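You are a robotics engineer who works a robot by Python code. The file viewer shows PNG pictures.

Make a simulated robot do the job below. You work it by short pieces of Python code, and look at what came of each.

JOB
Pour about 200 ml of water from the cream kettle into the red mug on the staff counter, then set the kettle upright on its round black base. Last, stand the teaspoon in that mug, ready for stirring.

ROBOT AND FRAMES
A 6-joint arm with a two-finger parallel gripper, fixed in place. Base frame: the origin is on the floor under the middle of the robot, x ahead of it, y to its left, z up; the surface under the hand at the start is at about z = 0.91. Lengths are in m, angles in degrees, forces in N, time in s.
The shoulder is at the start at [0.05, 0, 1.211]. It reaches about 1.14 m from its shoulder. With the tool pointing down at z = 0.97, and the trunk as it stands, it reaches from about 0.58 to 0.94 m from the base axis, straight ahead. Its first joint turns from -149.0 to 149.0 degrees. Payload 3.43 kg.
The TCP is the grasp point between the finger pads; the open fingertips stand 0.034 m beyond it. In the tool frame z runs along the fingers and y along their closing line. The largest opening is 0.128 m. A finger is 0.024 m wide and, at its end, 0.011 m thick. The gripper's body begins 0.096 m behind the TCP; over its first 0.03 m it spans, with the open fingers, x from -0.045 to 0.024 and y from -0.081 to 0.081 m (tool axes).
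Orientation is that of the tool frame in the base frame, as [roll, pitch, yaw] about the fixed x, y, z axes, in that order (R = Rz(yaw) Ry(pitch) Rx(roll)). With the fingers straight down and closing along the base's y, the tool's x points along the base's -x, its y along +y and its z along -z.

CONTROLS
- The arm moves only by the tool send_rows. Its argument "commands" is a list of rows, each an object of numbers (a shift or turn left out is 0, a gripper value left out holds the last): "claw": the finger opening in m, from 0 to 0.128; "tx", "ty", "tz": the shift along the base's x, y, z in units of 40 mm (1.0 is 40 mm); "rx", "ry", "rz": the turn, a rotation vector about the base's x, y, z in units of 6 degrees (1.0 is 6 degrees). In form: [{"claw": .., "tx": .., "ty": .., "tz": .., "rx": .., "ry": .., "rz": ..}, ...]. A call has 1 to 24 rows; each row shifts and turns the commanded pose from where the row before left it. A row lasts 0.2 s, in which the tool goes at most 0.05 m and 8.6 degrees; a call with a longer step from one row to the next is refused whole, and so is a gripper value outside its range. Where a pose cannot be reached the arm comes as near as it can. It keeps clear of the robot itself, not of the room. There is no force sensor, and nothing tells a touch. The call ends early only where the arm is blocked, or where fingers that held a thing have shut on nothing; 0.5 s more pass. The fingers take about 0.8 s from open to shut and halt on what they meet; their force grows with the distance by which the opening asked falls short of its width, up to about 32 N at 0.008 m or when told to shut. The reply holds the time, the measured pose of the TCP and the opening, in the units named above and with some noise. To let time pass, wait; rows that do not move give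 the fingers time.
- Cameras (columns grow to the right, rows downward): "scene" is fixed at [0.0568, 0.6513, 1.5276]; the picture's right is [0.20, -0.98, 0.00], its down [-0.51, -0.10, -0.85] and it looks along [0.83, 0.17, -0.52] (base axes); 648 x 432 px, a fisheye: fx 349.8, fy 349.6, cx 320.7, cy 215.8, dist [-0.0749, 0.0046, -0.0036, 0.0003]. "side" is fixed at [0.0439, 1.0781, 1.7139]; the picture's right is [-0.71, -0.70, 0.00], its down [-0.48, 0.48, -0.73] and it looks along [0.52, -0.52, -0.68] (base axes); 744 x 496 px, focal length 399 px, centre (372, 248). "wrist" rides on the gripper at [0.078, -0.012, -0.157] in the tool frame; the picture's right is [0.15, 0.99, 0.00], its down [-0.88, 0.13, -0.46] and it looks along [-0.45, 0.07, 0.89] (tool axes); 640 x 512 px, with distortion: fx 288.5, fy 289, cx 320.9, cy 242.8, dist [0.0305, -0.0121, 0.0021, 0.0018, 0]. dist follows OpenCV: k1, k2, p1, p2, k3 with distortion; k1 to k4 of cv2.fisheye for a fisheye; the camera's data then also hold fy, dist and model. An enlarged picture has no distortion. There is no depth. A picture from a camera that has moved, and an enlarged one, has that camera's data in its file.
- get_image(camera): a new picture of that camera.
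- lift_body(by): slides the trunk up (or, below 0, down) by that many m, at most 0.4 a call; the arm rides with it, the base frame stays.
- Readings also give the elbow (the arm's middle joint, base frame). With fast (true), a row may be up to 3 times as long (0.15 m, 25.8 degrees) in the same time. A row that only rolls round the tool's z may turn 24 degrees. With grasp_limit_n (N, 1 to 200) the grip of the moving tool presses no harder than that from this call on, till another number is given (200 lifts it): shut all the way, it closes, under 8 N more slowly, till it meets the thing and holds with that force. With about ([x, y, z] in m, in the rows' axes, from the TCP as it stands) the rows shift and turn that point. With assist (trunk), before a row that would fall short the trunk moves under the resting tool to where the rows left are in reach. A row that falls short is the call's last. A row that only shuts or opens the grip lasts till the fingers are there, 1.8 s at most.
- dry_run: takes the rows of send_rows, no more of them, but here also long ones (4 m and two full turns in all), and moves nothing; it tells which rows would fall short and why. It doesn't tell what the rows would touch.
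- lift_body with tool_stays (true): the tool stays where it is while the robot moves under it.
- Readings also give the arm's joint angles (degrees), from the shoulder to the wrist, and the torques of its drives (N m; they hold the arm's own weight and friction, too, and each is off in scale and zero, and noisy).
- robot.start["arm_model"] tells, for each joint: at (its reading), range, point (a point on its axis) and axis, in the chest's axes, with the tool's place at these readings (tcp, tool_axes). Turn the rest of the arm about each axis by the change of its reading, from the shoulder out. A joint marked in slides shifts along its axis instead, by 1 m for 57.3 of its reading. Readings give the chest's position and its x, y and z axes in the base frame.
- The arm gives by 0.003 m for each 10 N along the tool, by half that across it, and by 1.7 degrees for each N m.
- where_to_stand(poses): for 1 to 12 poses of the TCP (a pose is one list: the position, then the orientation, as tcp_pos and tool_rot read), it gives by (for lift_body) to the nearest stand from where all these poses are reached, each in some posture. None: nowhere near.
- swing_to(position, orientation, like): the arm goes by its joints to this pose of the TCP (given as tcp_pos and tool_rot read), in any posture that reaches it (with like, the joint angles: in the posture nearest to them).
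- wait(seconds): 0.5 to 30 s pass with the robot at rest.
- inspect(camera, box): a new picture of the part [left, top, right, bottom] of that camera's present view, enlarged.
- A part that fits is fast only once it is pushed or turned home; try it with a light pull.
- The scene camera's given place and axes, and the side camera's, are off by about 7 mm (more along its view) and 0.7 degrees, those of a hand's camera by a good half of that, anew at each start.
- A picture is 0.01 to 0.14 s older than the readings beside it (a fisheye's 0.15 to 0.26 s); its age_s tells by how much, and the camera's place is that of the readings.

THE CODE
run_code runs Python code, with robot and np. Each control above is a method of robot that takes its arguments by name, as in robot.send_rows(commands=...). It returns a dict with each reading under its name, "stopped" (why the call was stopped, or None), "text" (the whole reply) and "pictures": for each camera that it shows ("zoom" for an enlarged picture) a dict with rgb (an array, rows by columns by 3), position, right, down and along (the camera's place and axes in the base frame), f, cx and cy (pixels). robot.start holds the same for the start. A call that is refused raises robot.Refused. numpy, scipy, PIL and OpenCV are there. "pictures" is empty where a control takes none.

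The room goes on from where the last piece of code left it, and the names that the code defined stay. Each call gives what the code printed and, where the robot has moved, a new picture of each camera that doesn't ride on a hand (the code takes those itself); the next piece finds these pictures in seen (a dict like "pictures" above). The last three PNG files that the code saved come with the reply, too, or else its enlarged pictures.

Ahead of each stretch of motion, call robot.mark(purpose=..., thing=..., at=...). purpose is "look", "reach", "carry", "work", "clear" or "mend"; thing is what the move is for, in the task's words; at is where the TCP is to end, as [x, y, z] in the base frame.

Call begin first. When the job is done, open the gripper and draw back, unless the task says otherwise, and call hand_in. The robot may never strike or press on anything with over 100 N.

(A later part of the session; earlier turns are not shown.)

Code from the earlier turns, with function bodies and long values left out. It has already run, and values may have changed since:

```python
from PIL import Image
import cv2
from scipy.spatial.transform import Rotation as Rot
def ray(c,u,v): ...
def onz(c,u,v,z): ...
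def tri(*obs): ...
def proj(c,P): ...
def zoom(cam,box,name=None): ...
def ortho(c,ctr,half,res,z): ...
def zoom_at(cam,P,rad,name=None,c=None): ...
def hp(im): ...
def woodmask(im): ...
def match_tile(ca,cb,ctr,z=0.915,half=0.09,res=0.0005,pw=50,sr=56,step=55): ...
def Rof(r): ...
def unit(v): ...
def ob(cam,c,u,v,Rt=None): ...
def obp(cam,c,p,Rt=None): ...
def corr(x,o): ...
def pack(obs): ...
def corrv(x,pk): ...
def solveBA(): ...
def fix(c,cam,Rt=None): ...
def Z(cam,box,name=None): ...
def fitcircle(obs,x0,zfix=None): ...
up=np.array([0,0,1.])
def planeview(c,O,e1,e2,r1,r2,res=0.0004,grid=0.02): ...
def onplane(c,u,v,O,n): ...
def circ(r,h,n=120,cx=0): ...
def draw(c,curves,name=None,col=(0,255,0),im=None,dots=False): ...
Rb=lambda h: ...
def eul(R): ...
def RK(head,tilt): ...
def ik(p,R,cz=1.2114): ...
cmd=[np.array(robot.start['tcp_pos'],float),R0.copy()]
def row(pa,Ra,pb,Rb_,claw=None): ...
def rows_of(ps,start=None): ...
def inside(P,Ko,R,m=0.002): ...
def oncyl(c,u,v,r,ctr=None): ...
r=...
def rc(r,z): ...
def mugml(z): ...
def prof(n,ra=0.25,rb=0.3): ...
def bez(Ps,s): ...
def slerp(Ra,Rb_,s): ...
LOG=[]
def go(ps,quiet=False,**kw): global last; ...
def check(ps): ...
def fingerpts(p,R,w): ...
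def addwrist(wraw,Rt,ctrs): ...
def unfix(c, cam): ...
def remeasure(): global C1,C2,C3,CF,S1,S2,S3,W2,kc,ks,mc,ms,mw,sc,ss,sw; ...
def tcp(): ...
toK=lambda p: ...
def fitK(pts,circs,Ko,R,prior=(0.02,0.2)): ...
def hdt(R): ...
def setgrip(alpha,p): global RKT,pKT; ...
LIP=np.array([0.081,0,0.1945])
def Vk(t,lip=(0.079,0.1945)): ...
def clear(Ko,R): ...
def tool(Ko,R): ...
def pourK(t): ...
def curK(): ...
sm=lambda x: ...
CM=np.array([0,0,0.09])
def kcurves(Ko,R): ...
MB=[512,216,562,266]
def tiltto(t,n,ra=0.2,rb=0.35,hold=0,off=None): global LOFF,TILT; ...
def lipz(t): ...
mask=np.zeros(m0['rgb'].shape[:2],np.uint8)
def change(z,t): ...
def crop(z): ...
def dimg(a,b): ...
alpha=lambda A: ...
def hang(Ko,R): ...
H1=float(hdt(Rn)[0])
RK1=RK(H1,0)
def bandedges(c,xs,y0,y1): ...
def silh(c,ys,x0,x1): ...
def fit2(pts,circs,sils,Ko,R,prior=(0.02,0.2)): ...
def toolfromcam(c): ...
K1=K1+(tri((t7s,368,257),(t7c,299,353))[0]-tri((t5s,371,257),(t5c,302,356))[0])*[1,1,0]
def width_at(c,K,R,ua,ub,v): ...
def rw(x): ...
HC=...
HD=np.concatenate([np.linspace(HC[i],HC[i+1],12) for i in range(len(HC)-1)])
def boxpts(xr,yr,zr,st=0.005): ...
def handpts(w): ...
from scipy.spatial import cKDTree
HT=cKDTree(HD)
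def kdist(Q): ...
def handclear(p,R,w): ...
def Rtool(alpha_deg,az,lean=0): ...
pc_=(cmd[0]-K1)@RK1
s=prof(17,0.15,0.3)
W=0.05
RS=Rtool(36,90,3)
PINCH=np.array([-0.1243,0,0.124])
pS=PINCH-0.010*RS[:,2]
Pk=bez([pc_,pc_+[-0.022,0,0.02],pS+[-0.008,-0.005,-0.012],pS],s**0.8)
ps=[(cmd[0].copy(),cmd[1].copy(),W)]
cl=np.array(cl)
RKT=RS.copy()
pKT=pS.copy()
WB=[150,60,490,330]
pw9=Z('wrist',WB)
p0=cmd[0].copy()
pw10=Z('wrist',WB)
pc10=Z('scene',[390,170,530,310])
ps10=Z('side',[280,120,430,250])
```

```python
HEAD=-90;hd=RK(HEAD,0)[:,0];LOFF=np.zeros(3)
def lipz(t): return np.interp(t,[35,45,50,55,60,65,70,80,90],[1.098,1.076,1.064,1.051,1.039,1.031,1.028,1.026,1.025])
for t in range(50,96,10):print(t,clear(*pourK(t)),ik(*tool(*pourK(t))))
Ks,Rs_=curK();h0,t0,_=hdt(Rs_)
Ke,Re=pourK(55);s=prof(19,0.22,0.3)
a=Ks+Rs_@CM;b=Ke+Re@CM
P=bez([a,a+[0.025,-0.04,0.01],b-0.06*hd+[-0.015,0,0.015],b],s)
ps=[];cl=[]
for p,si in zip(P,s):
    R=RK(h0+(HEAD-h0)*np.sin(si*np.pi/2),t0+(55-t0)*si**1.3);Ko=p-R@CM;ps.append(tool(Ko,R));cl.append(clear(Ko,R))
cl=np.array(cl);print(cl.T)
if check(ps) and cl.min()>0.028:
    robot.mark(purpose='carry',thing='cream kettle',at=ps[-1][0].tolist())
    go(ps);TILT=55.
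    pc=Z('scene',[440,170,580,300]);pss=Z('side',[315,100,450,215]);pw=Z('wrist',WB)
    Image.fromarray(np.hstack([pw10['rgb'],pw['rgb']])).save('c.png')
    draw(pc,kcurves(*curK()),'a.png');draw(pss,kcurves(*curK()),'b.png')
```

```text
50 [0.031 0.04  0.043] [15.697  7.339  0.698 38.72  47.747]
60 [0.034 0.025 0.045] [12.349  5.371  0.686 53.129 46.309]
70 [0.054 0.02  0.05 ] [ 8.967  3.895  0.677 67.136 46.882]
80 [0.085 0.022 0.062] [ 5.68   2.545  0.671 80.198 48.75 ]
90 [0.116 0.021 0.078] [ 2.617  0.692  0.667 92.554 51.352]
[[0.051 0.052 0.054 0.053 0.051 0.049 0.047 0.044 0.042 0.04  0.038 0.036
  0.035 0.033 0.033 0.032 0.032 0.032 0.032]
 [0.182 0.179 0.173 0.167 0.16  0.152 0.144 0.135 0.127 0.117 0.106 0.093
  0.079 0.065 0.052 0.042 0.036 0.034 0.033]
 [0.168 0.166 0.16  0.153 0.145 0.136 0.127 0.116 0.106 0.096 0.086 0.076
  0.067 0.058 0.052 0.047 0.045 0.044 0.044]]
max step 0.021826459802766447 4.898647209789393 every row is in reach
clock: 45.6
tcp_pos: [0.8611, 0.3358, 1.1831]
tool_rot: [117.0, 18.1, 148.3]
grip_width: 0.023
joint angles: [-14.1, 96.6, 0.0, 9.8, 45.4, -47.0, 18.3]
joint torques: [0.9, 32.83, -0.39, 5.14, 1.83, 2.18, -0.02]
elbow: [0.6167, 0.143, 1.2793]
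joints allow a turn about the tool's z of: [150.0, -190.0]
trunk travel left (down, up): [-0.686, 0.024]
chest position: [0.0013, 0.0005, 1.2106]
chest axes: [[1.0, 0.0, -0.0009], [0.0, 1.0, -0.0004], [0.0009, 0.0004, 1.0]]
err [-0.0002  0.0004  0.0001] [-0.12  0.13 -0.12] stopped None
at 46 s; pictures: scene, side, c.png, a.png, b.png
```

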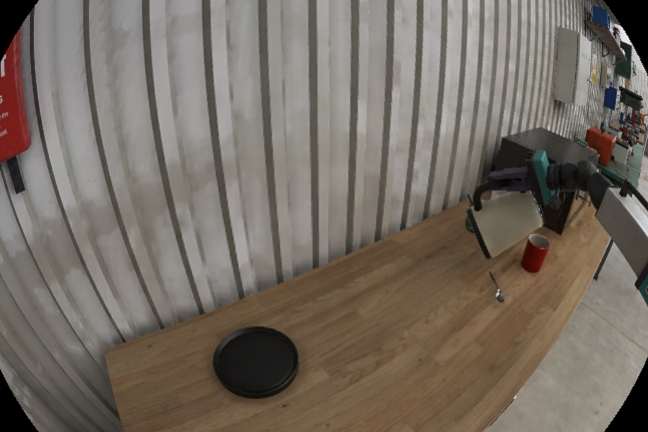

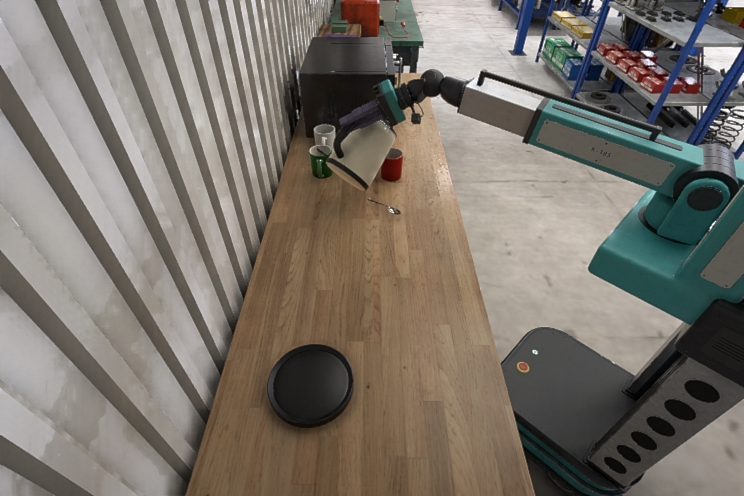

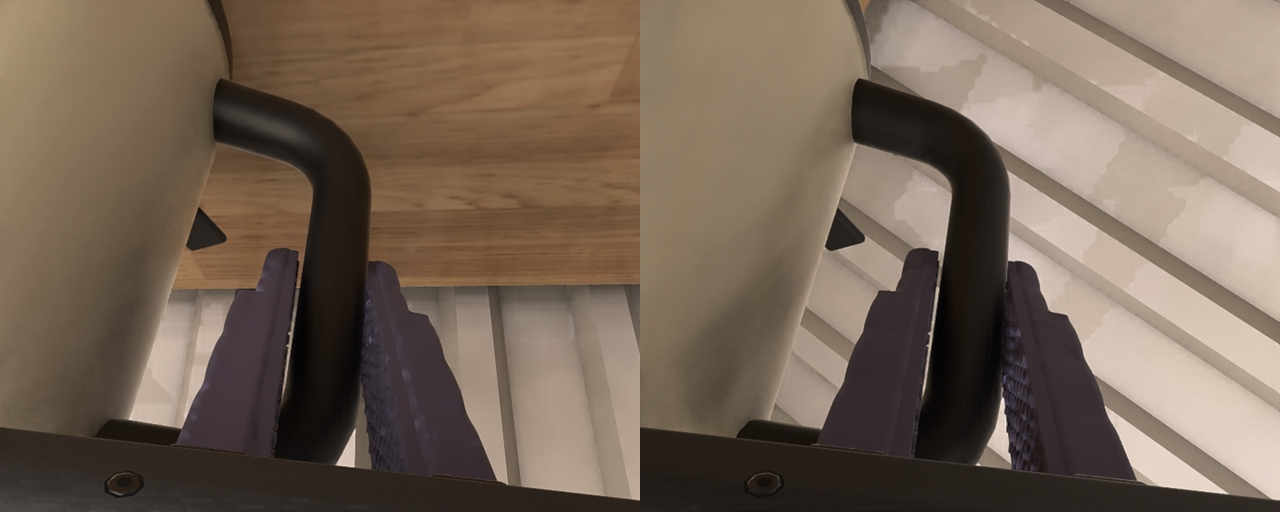

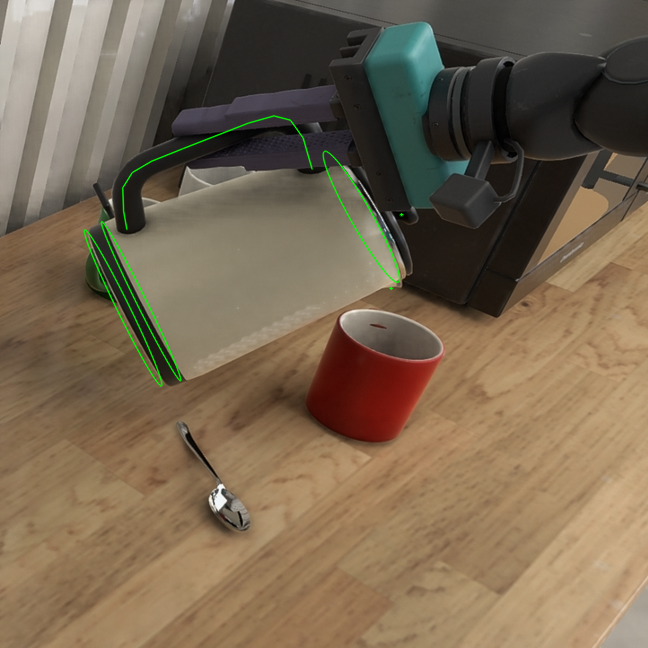

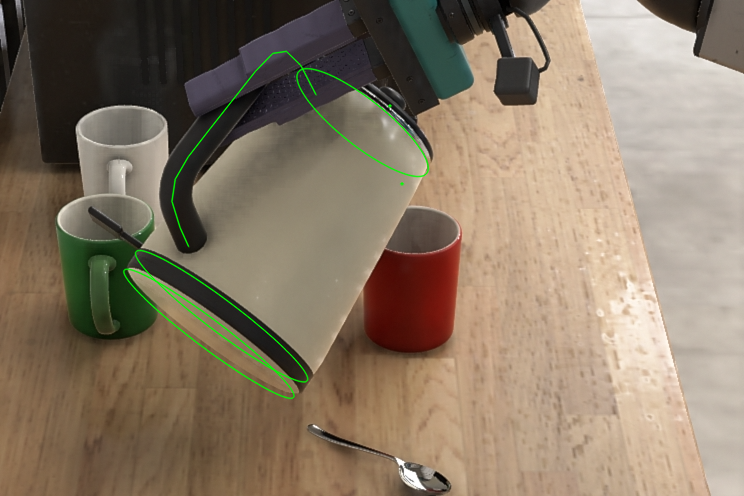

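```python
Kp,Rp=fit2([],[(pc,[(108,223),(186,379),(143,300)],0.078,0.016),(pss,[(143,249),(200,270),(260,313),(314,375)],0.078,0.016),(pc,[(404,279),(372,212)],0.0598,0.1945),(pss,[(431,163),(395,113),(365,90)],0.0598,0.1945)],
  [(pc,silh(pc,[365],200,235)+silh(pc,[335],270,300)+silh(pc,[300],345,375)),(pss,silh(pss,[350],315,340)+silh(pss,[200],400,425))],*pourK(55),prior=(0.005,0.03))
print(Kp,hdt(Rp),'lip',Kp+Rp@LIP,'planned',pourK(55)[0]+pourK(55)[1]@LIP)
dl=Kp+Rp@LIP-(pourK(55)[0]+pourK(55)[1]@LIP);print(dl)
REF=Z('scene',MB);PIC=[(55,last['clock'],REF)];REFM=np.ones_like(mask,bool)
MS=[372,135,417,175];REFS=Z('side',MS)
def slip():
    z=Z('wrist',WB);g=lambda c:cv2.cvtColor(c['rgb'],cv2.COLOR_RGB2GRAY)
    r=cv2.matchTemplate(g(z)[40:190,160:280],g(pw)[75:150,195:228],cv2.TM_CCOEFF_NORMED);_,m,_,l=cv2.minMaxLoc(r);return l[0]-35,l[1]-35,round(m,2)
print(slip())
ims=[crop(REF)]
if np.abs(dl).max()<0.009:
    robot.mark(purpose='work',thing='cream kettle, pouring water into the red mug',at=tool(*pourK(74))[0].tolist())
    for t,n in((61,6),(64,4),(67,4)):
        z=tiltto(t,n,0.1,0.3,off=[-dl[0],-dl[1]*0.6,-dl[2]*0.5]);c=change(z,t)[0];sl=slip();print('change',c,'slip',sl);ims.append(crop(z))
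        if c>8 or max(abs(sl[0]),abs(sl[1]))>3:break
while len(ims)<4:ims.append(ims[0]*0)
Image.fromarray(np.vstack([np.hstack(ims[:2]),np.hstack(ims[2:])])).save('a.png')
```

```text
rms mm 1.132661730068033
[0.8642 0.3691 1.0073] [-90.02  55.76  -1.72] lip [0.8699 0.1628 1.0497] planned [0.8672 0.1668 1.051 ]
[ 0.0027 -0.004  -0.0013]
(0, 0, 1.0)
61 clock 47.2 tilt read [-89.79  61.07   0.26] [0.51, 33.07, -0.4, 3.82, 2.2, 1.86, 0.1] 0.023
change 4.630876541137695 slip (0, 0, 0.99)
64 clock 48.1 tilt read [-89.68  63.7    0.43] [0.69, 31.94, -0.26, 3.77, 2.39, 1.63, 0.14] 0.023
change 4.857034206390381 slip (0, 0, 0.99)
67 clock 49.3 tilt read [-89.67  66.89   0.44] [0.8, 32.22, -0.29, 3.58, 2.58, 1.6, 0.17] 0.023
change 3.896055221557617 slip (0, 0, 0.99)
at 50 s; pictures: scene, side, a.png
```

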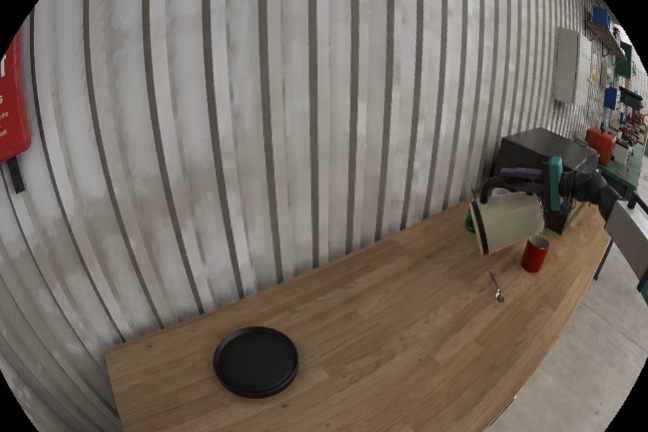

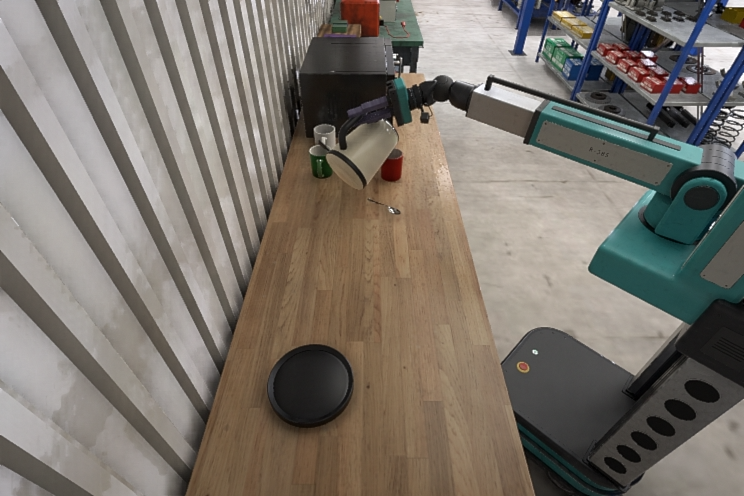

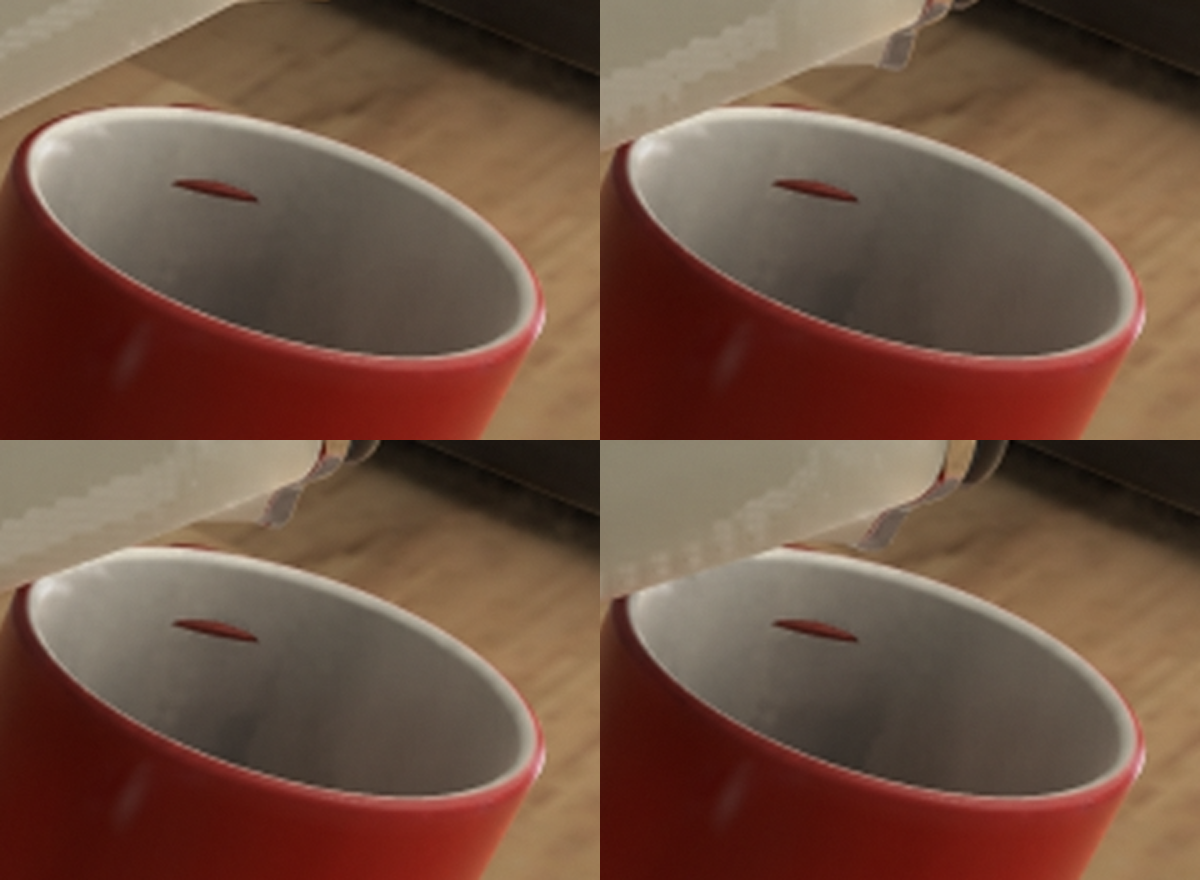

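```python
def steps(ts,n=4,thr=8):
    ims=[]
    for t in ts:
        PIC[0]=PIC[-1]
        z=tiltto(t,n,0.1,0.3);c=change(z,t)[0];sl=slip();print('change',c,'slip',sl);ims.append(crop(z))
        if c>thr or max(abs(sl[0]),abs(sl[1]))>3:break
    while len(ims)<4:ims.append(ims[0]*0)
    Image.fromarray(np.vstack([np.hstack(ims[-4:-2]),np.hstack(ims[-2:])])).save('a.png')
steps([69,71],thr=6)
```

```text
69 clock 51.4 tilt read [-89.46  69.03   0.51] [0.49, 32.15, -0.26, 3.43, 2.54, 1.37, 0.25] 0.023
change 3.509416103363037 slip (0, 0, 0.99)
71 clock 54.1 tilt read [-89.96  70.62  -0.14] [0.51, 31.94, -0.37, 2.91, 2.73, 1.19, 0.27] 0.023
change 5.4340667724609375 slip (0, 0, 0.99)
at 55 s; pictures: scene, side, a.png
```

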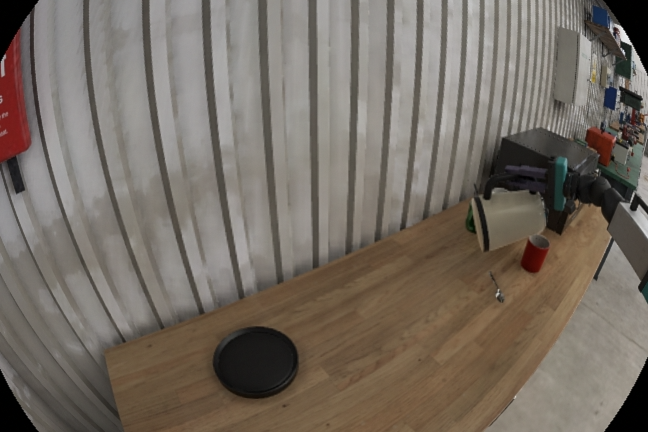

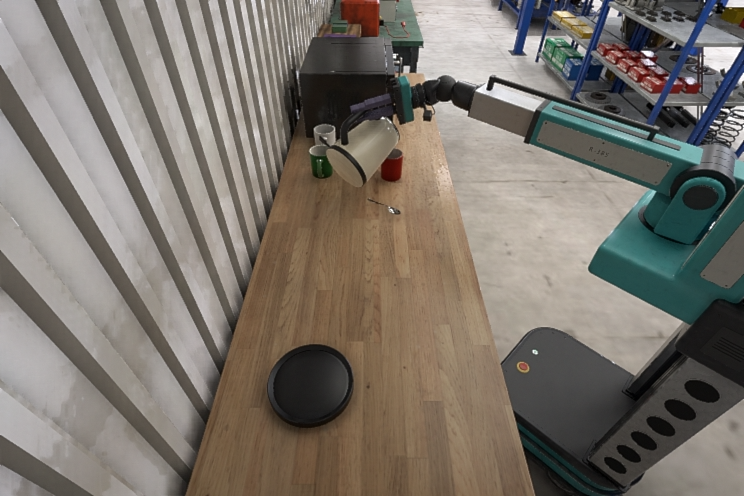

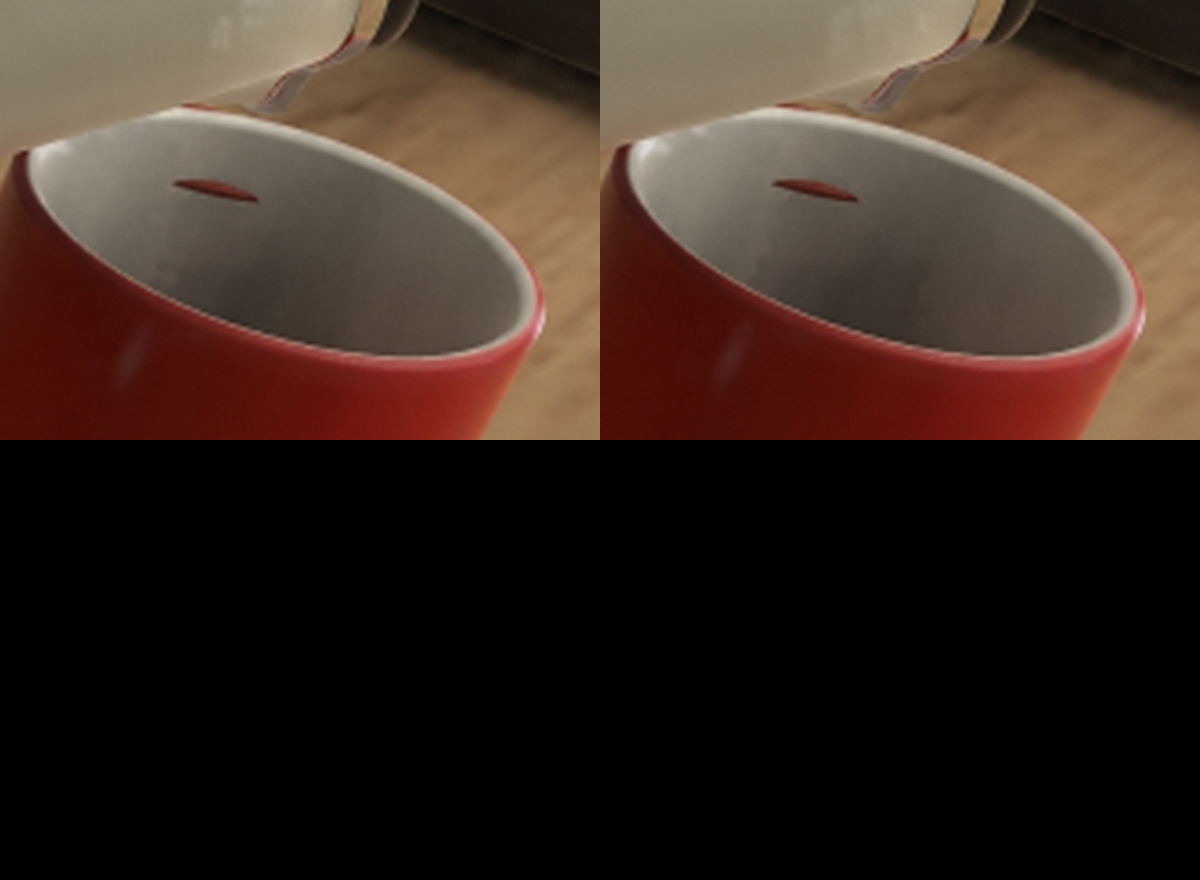

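```python
r=robot.inspect(camera='scene',box=[520,220,556,256]);print(r['text'],r['taken']);Image.fromarray(r['pictures']['zoom']['rgb']).save('a.png')
z=Z('side',MS);Image.fromarray(np.hstack([REFS['rgb'],z['rgb']])).save('b.png')
z=Z('scene',[440,170,580,300]);draw(z,kcurves(*curK()),'c.png')
def levers(l,P):
    p,R=np.array(l['tcp_pos']),Rof(l['tool_rot']);S=np.array([0.05,0,1.2114]);w=p-0.246*R[:,2];a=unit(w-S);lat=unit(np.cross(up,a));ax=unit(np.cross(a,R[:,2]));g=-up
    return np.array([np.cross(P-S,g)@lat,np.cross(P-w,g)@-a,np.cross(P-w,g)@ax,np.cross(P-w,g)@-R[:,2]])
for l in LOG[-9:]:
    p,R=np.array(l['tcp_pos']),Rof(l['tool_rot']);Rk=R@RKT.T;Ko=p-Rk@pKT
    print(l['clock'],np.array(l['joint torques'])[[1,4,5,6]],levers(l,Ko+Rk@[0,0,0.06]),levers(l,p-0.15*R[:,2]),l['joint angles'][1])
```

```text
Traceback (most recent call last):
  File "code45", line 1, in <module>
    r=robot.inspect(camera='scene',box=[520,220,556,256]);print(r['text'],r['taken']);Image.fromarray(r['pictures']['zoom']['rgb']).save('a.png')
                                                                          ~^^^^^^^^^
KeyError: 'taken'
at 55 s; pictures: 428_zoom.png
```

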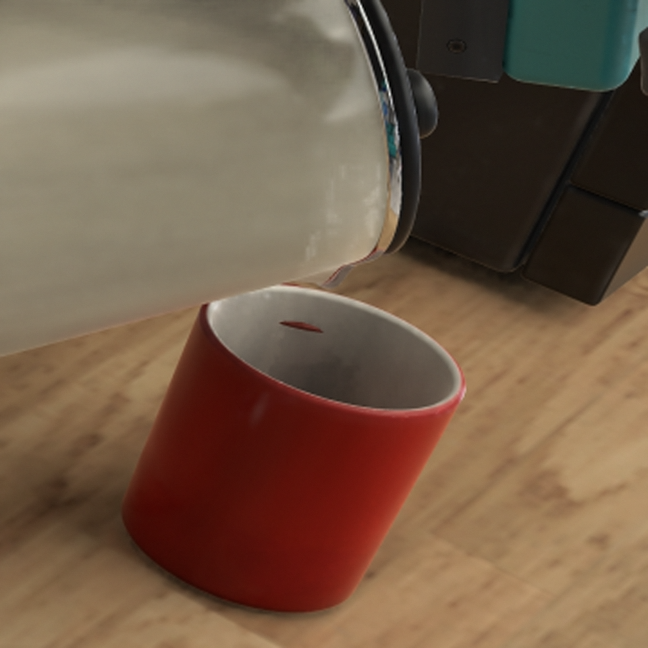

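```python
z=Z('side',MS);Image.fromarray(np.hstack([REFS['rgb'],z['rgb']])).save('b.png')
z=Z('scene',[440,170,580,300]);draw(z,kcurves(*curK()),'c.png')
def levers(l,P):
    p,R=np.array(l['tcp_pos']),Rof(l['tool_rot']);S=np.array([0.05,0,1.2114]);w=p-0.246*R[:,2];a=unit(w-S);lat=unit(np.cross(up,a));ax=unit(np.cross(a,R[:,2]));g=-up
    return np.array([np.cross(P-S,g)@lat,np.cross(P-w,g)@-a,np.cross(P-w,g)@ax,np.cross(P-w,g)@-R[:,2]])
for l in LOG[-9:]:
    p,R=np.array(l['tcp_pos']),Rof(l['tool_rot']);Rk=R@RKT.T;Ko=p-Rk@pKT
    print(l['clock'],np.array(l['joint torques'])[[1,4,5,6]],levers(l,Ko+Rk@[0,0,0.06]),levers(l,p-0.15*R[:,2]),l['joint angles'][1])
```

```text
36.7 [21.34  0.03  0.79  0.07] [ 0.8167 -0.1332  0.1342 -0.0734] [ 0.7393 -0.0038  0.0566 -0.    ] 92.4
37.8 [21.55  0.05  0.67 -0.04] [ 0.8174 -0.1302  0.1353 -0.0731] [ 0.739  -0.0028  0.0568 -0.    ] 92.3
40.6 [31.34 -1.31  2.21 -0.59] [ 0.8175 -0.1356  0.1336 -0.0735] [ 0.7408 -0.0046  0.0562  0.    ] 96.7
45.6 [32.83  1.83  2.18 -0.02] [ 0.8708  0.1139  0.1381 -0.011 ] [0.7579 0.0496 0.0537 0.    ] 96.6
47.2 [33.07  2.2   1.86  0.1 ] [ 0.8647  0.1453  0.1186 -0.0026] [0.7485 0.056  0.0447 0.    ] 95.3
48.1 [31.94  2.39  1.63  0.14] [0.8625 0.1584 0.1088 0.001 ] [ 0.7458  0.0586  0.0406 -0.    ] 94.9
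49.3 [32.22  2.58  1.6   0.17] [0.8591 0.1735 0.096  0.0056] [ 0.7423  0.0614  0.0354 -0.    ] 94.4
51.4 [32.15  2.54  1.37  0.25] [0.8565 0.1841 0.0875 0.0086] [0.7404 0.0634 0.032  0.    ] 94.2
54.1 [31.94  2.73  1.19  0.27] [0.8529 0.1923 0.0812 0.0113] [ 0.7385  0.065   0.0296 -0.    ] 94.1
at 55 s; pictures: b.png, c.png
```

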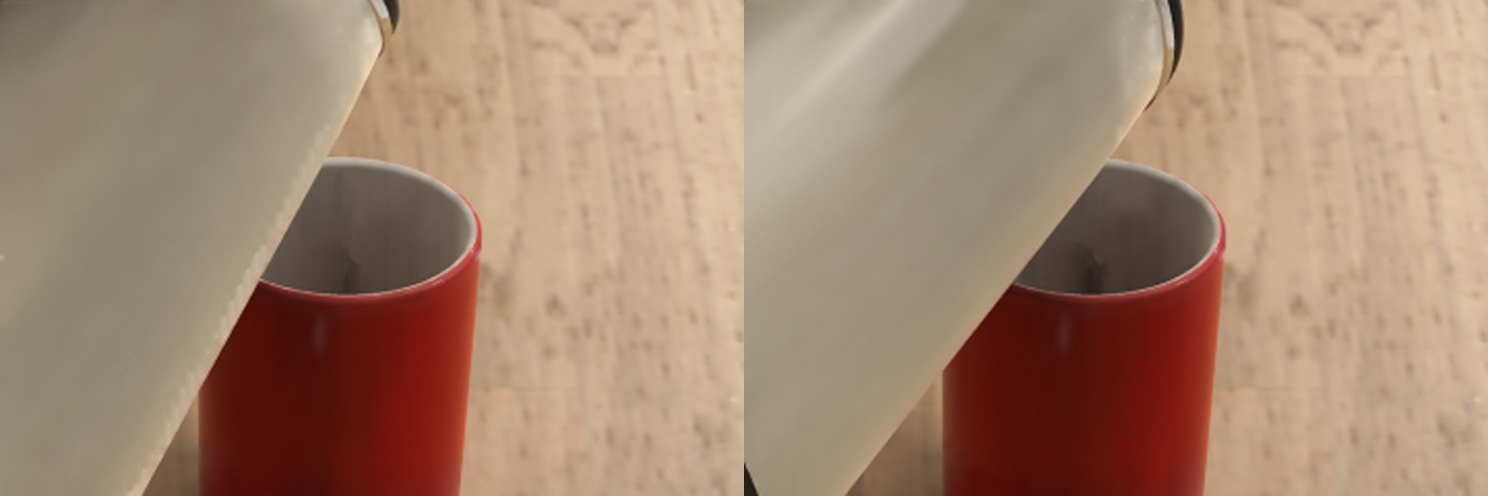

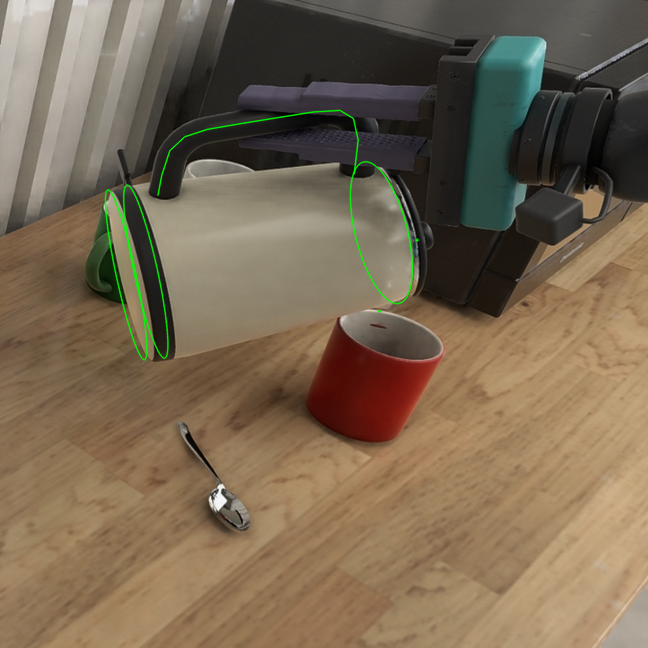

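```python
steps([73.5,76],thr=7)
```

```text
73.5 clock 56.6 tilt read [-89.21  73.73   0.63] [0.52, 31.97, -0.42, 2.33, 2.86, 1.12, 0.27] 0.023
change 3.79498553276062 slip (0, 0, 0.99)
76 clock 59.1 tilt read [-89.05  76.02   0.87] [0.54, 32.17, -0.27, 2.16, 3.03, 0.93, 0.29] 0.023
change 4.301661491394043 slip (0, 0, 0.99)
at 60 s; pictures: scene, side, a.png
```

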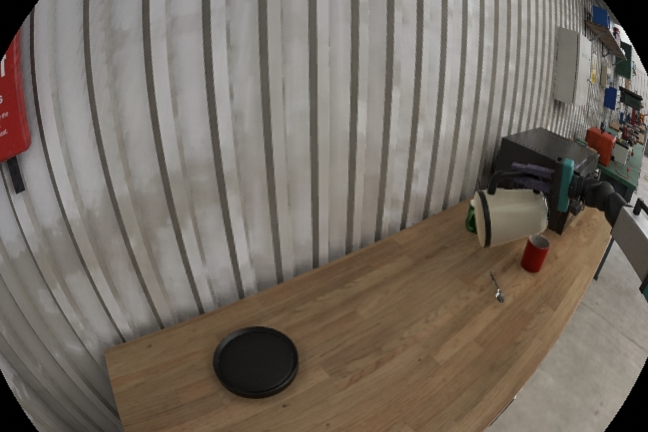

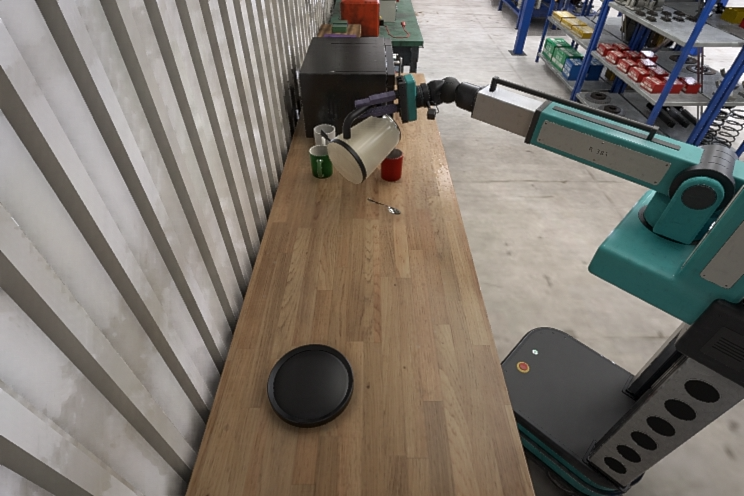

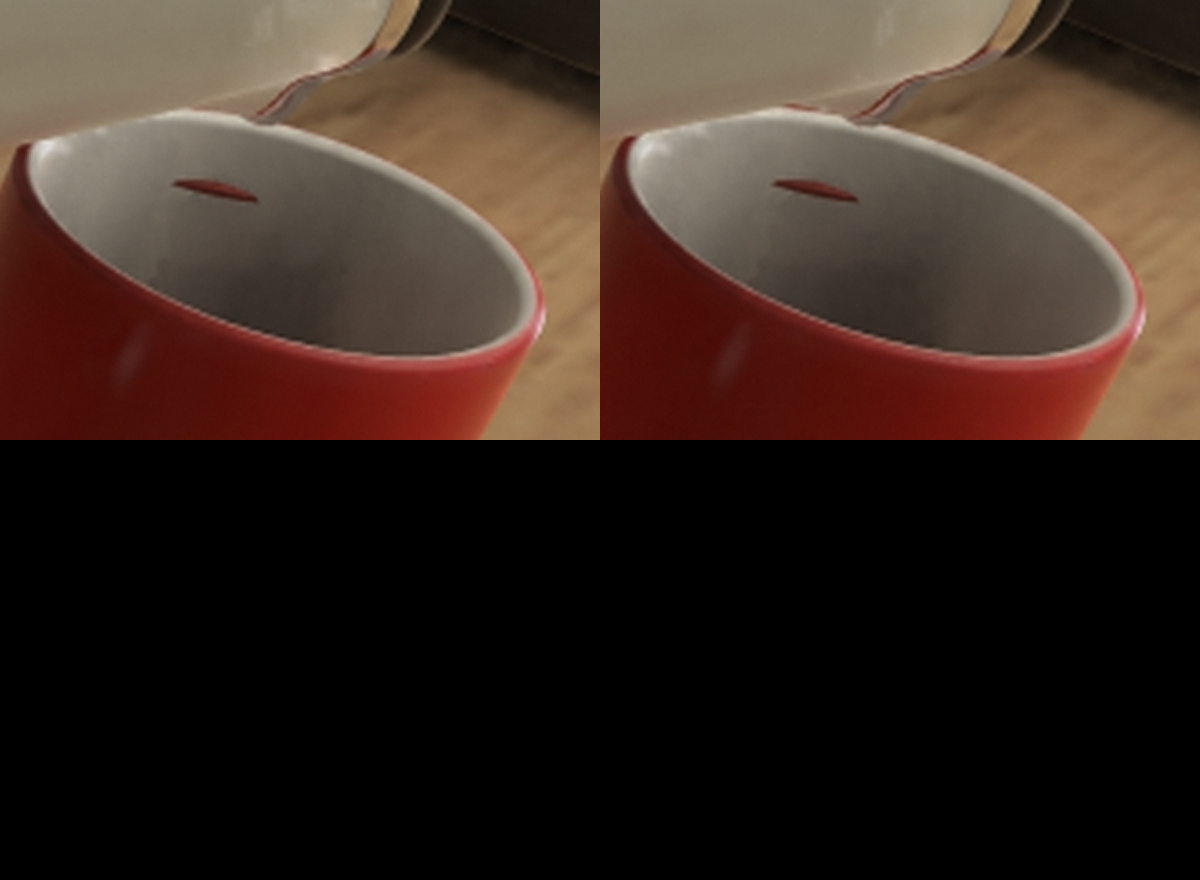

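```python
steps([78,80],thr=7)
```

```text
78 clock 61.1 tilt read [-89.64  77.99   0.1 ] [0.43, 32.22, -0.33, 2.44, 3.09, 0.73, 0.36] 0.023
change 2.6257429122924805 slip (-1, 0, 0.99)
80 clock 63.0 tilt read [-88.48  79.8    1.25] [0.24, 31.4, -0.29, 2.33, 3.29, 0.62, 0.31] 0.023
change 55.510135650634766 slip (-1, 0, 0.99)
at 65 s; pictures: scene, side, a.png
```

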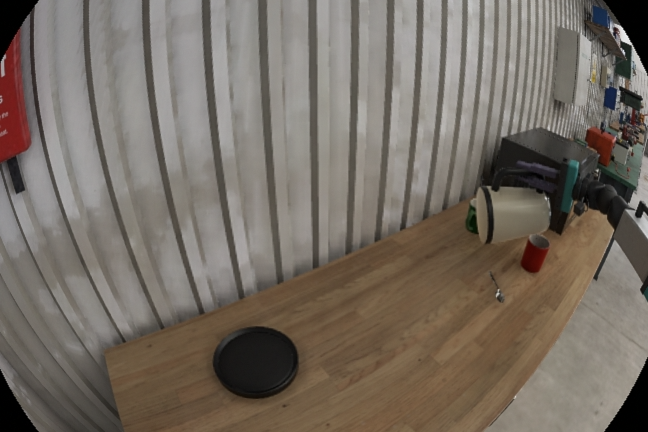

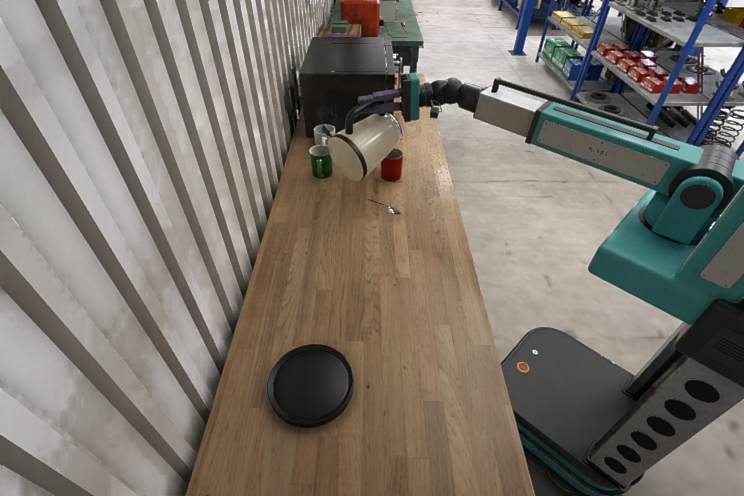

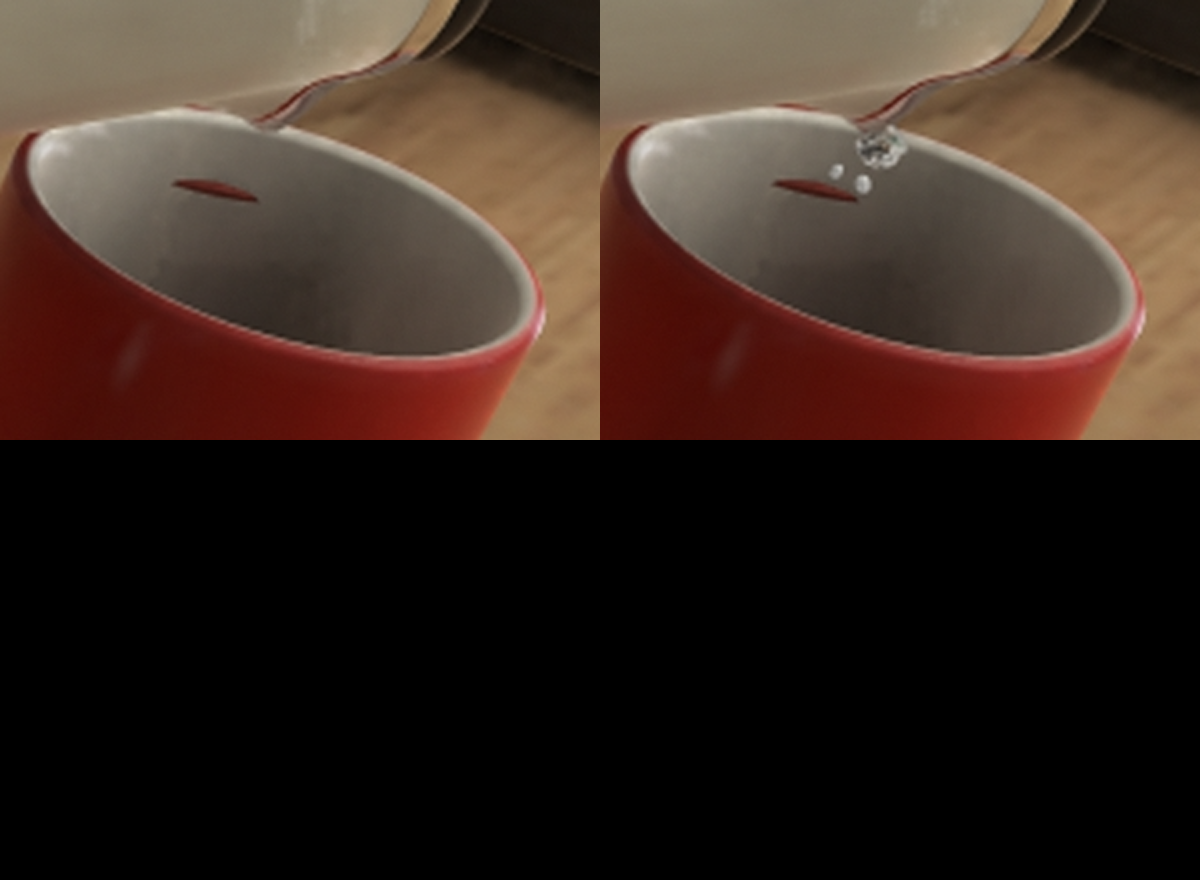

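```python
ims=[crop(Z('scene',MB))]
z=tiltto(83,7,0.1,0.2);ims.append(crop(z))
ims.append(crop(Z('scene',MB)));zs=Z('side',MS,'b.png');ims.append(crop(Z('scene',MB)))
Image.fromarray(np.vstack([np.hstack(ims[-4:-2]),np.hstack(ims[-2:])])).save('a.png')
```

```text
83 clock 71.7 tilt read [-89.25  83.     0.52] [0.6, 31.06, -0.59, 1.66, 3.31, 0.45, 0.38] 0.023
at 75 s; pictures: scene, side, b.png, a.png
```

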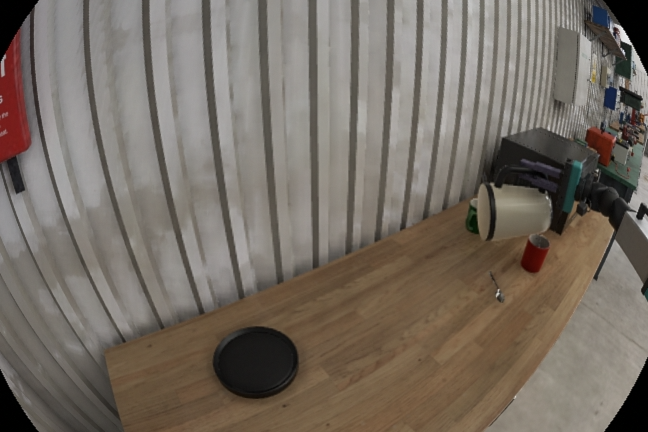

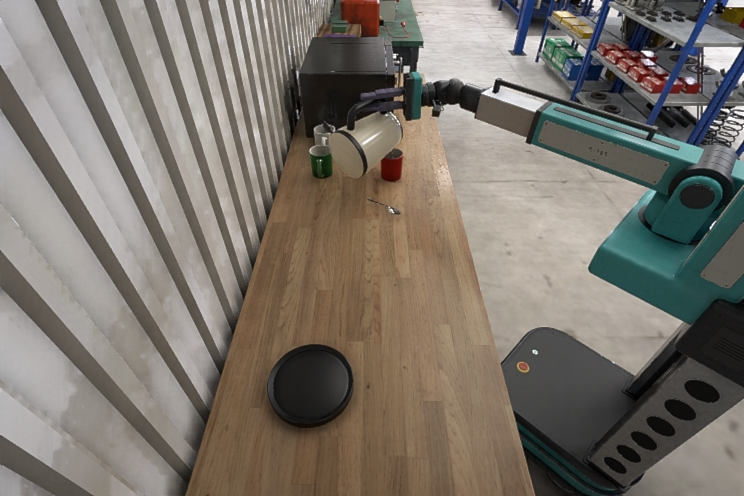

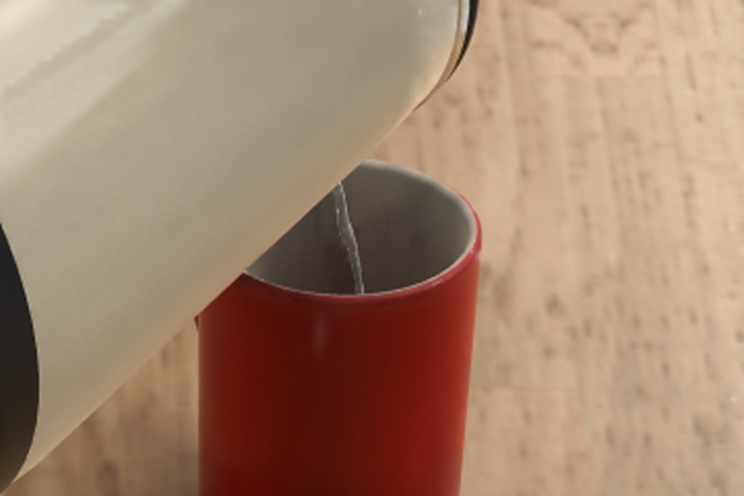

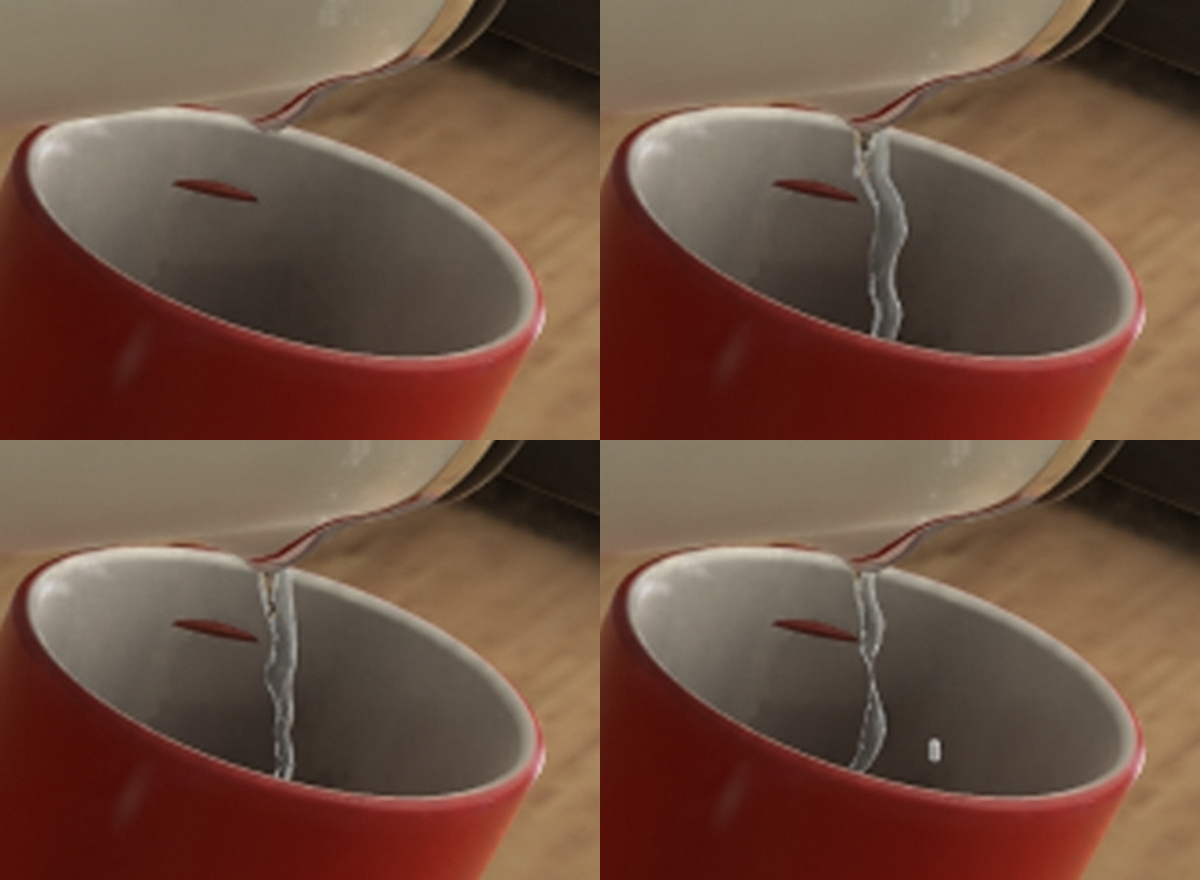

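```python
z83=Z('scene',MB);ims=[crop(z83)]
z=tiltto(85,5,0.1,0.2);ims.append(crop(z))
ims.append(crop(Z('scene',MB)));zs=Z('side',MS,'b.png');ims.append(crop(Z('scene',MB)))
Image.fromarray(np.vstack([np.hstack(ims[-4:-2]),np.hstack(ims[-2:])])).save('a.png')
```

```text
85 clock 81.4 tilt read [-89.89  84.78  -0.07] [0.67, 31.2, -0.31, 1.53, 3.31, 0.29, 0.39] 0.023
at 85 s; pictures: scene, side, b.png, a.png
```

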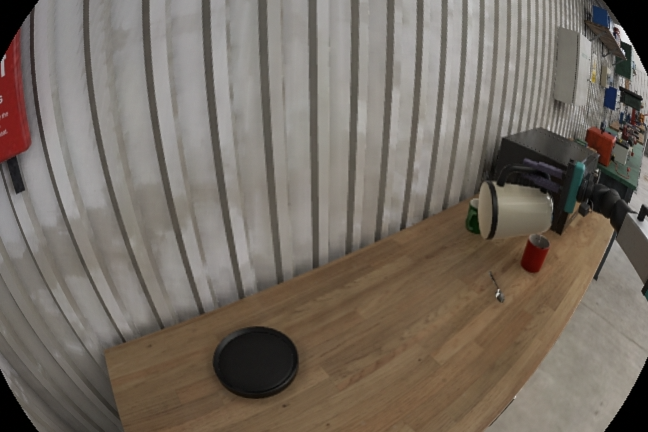

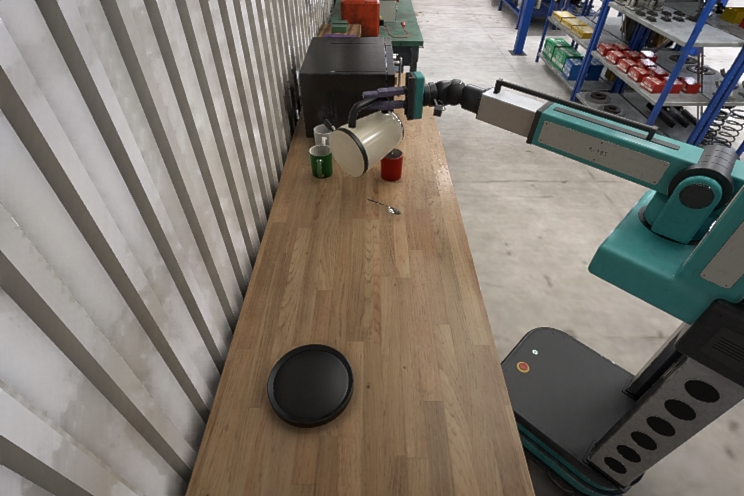

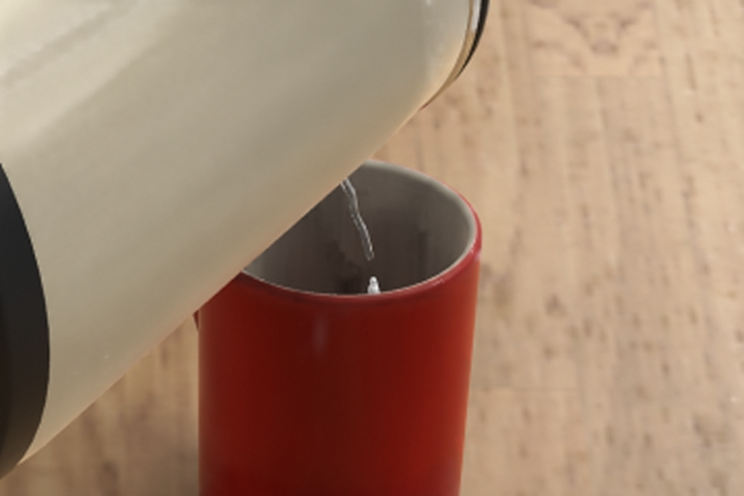

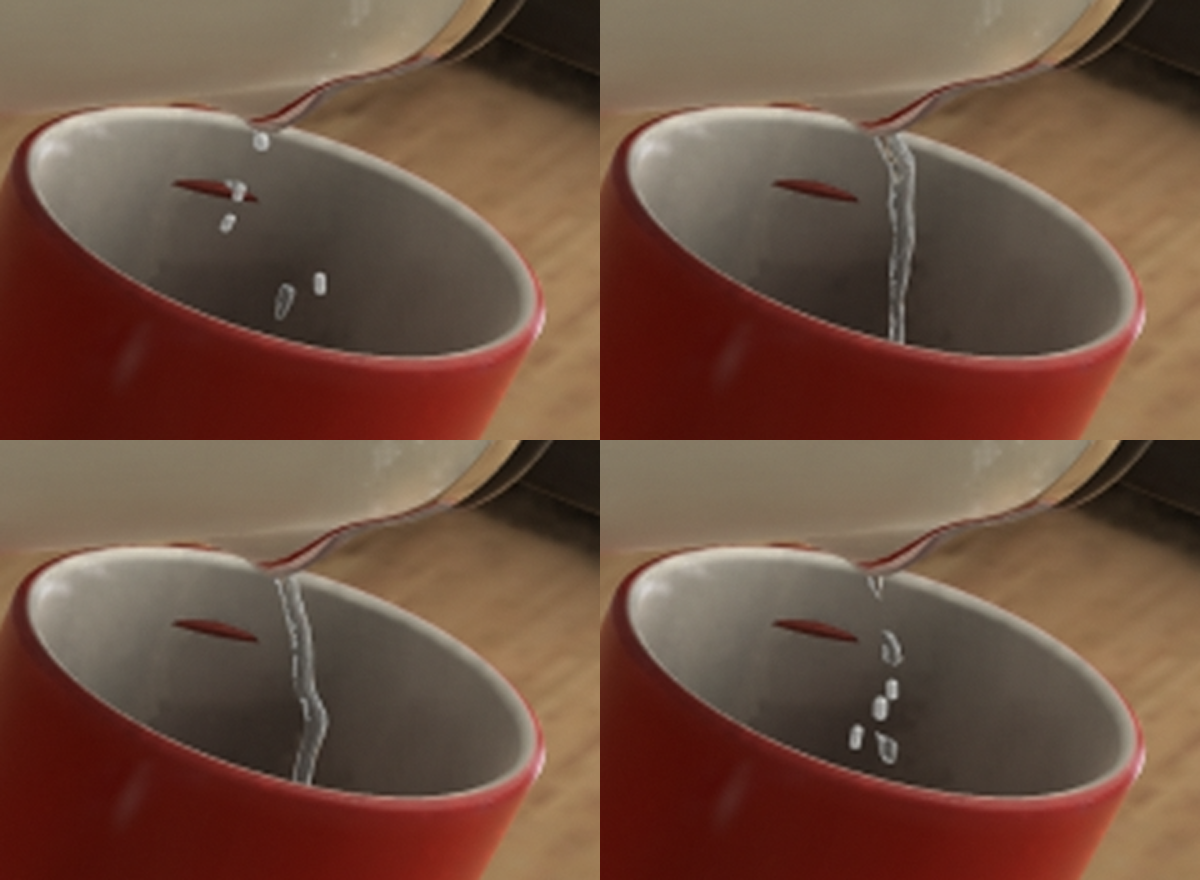

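```python
def enh(z,box,f=3):
    im=z['rgb'][box[1]:box[3],box[0]:box[2]].astype(np.float32);im=np.clip((im-25)*2.2,0,255).astype(np.uint8);return cv2.resize(im,None,fx=f,fy=f,interpolation=cv2.INTER_CUBIC)
BC=(205,245,465,395);BS=(230,155,490,305)
def both(): 
    a,b=Z('scene',MB),Z('side',MS);return a,b,np.hstack([enh(a,BC),enh(b,BS)])
A85=both()
z=tiltto(86.3,4,0.1,0.2)
A86=both()
Image.fromarray(np.vstack([A85[2],A86[2]])).save('a.png')
```

```text
86.3 clock 91.6 tilt read [-89.02  86.22   0.79] [0.34, 30.68, -0.3, 1.45, 3.24, 0.2, 0.38] 0.023
at 94 s; pictures: scene, side, a.png
```

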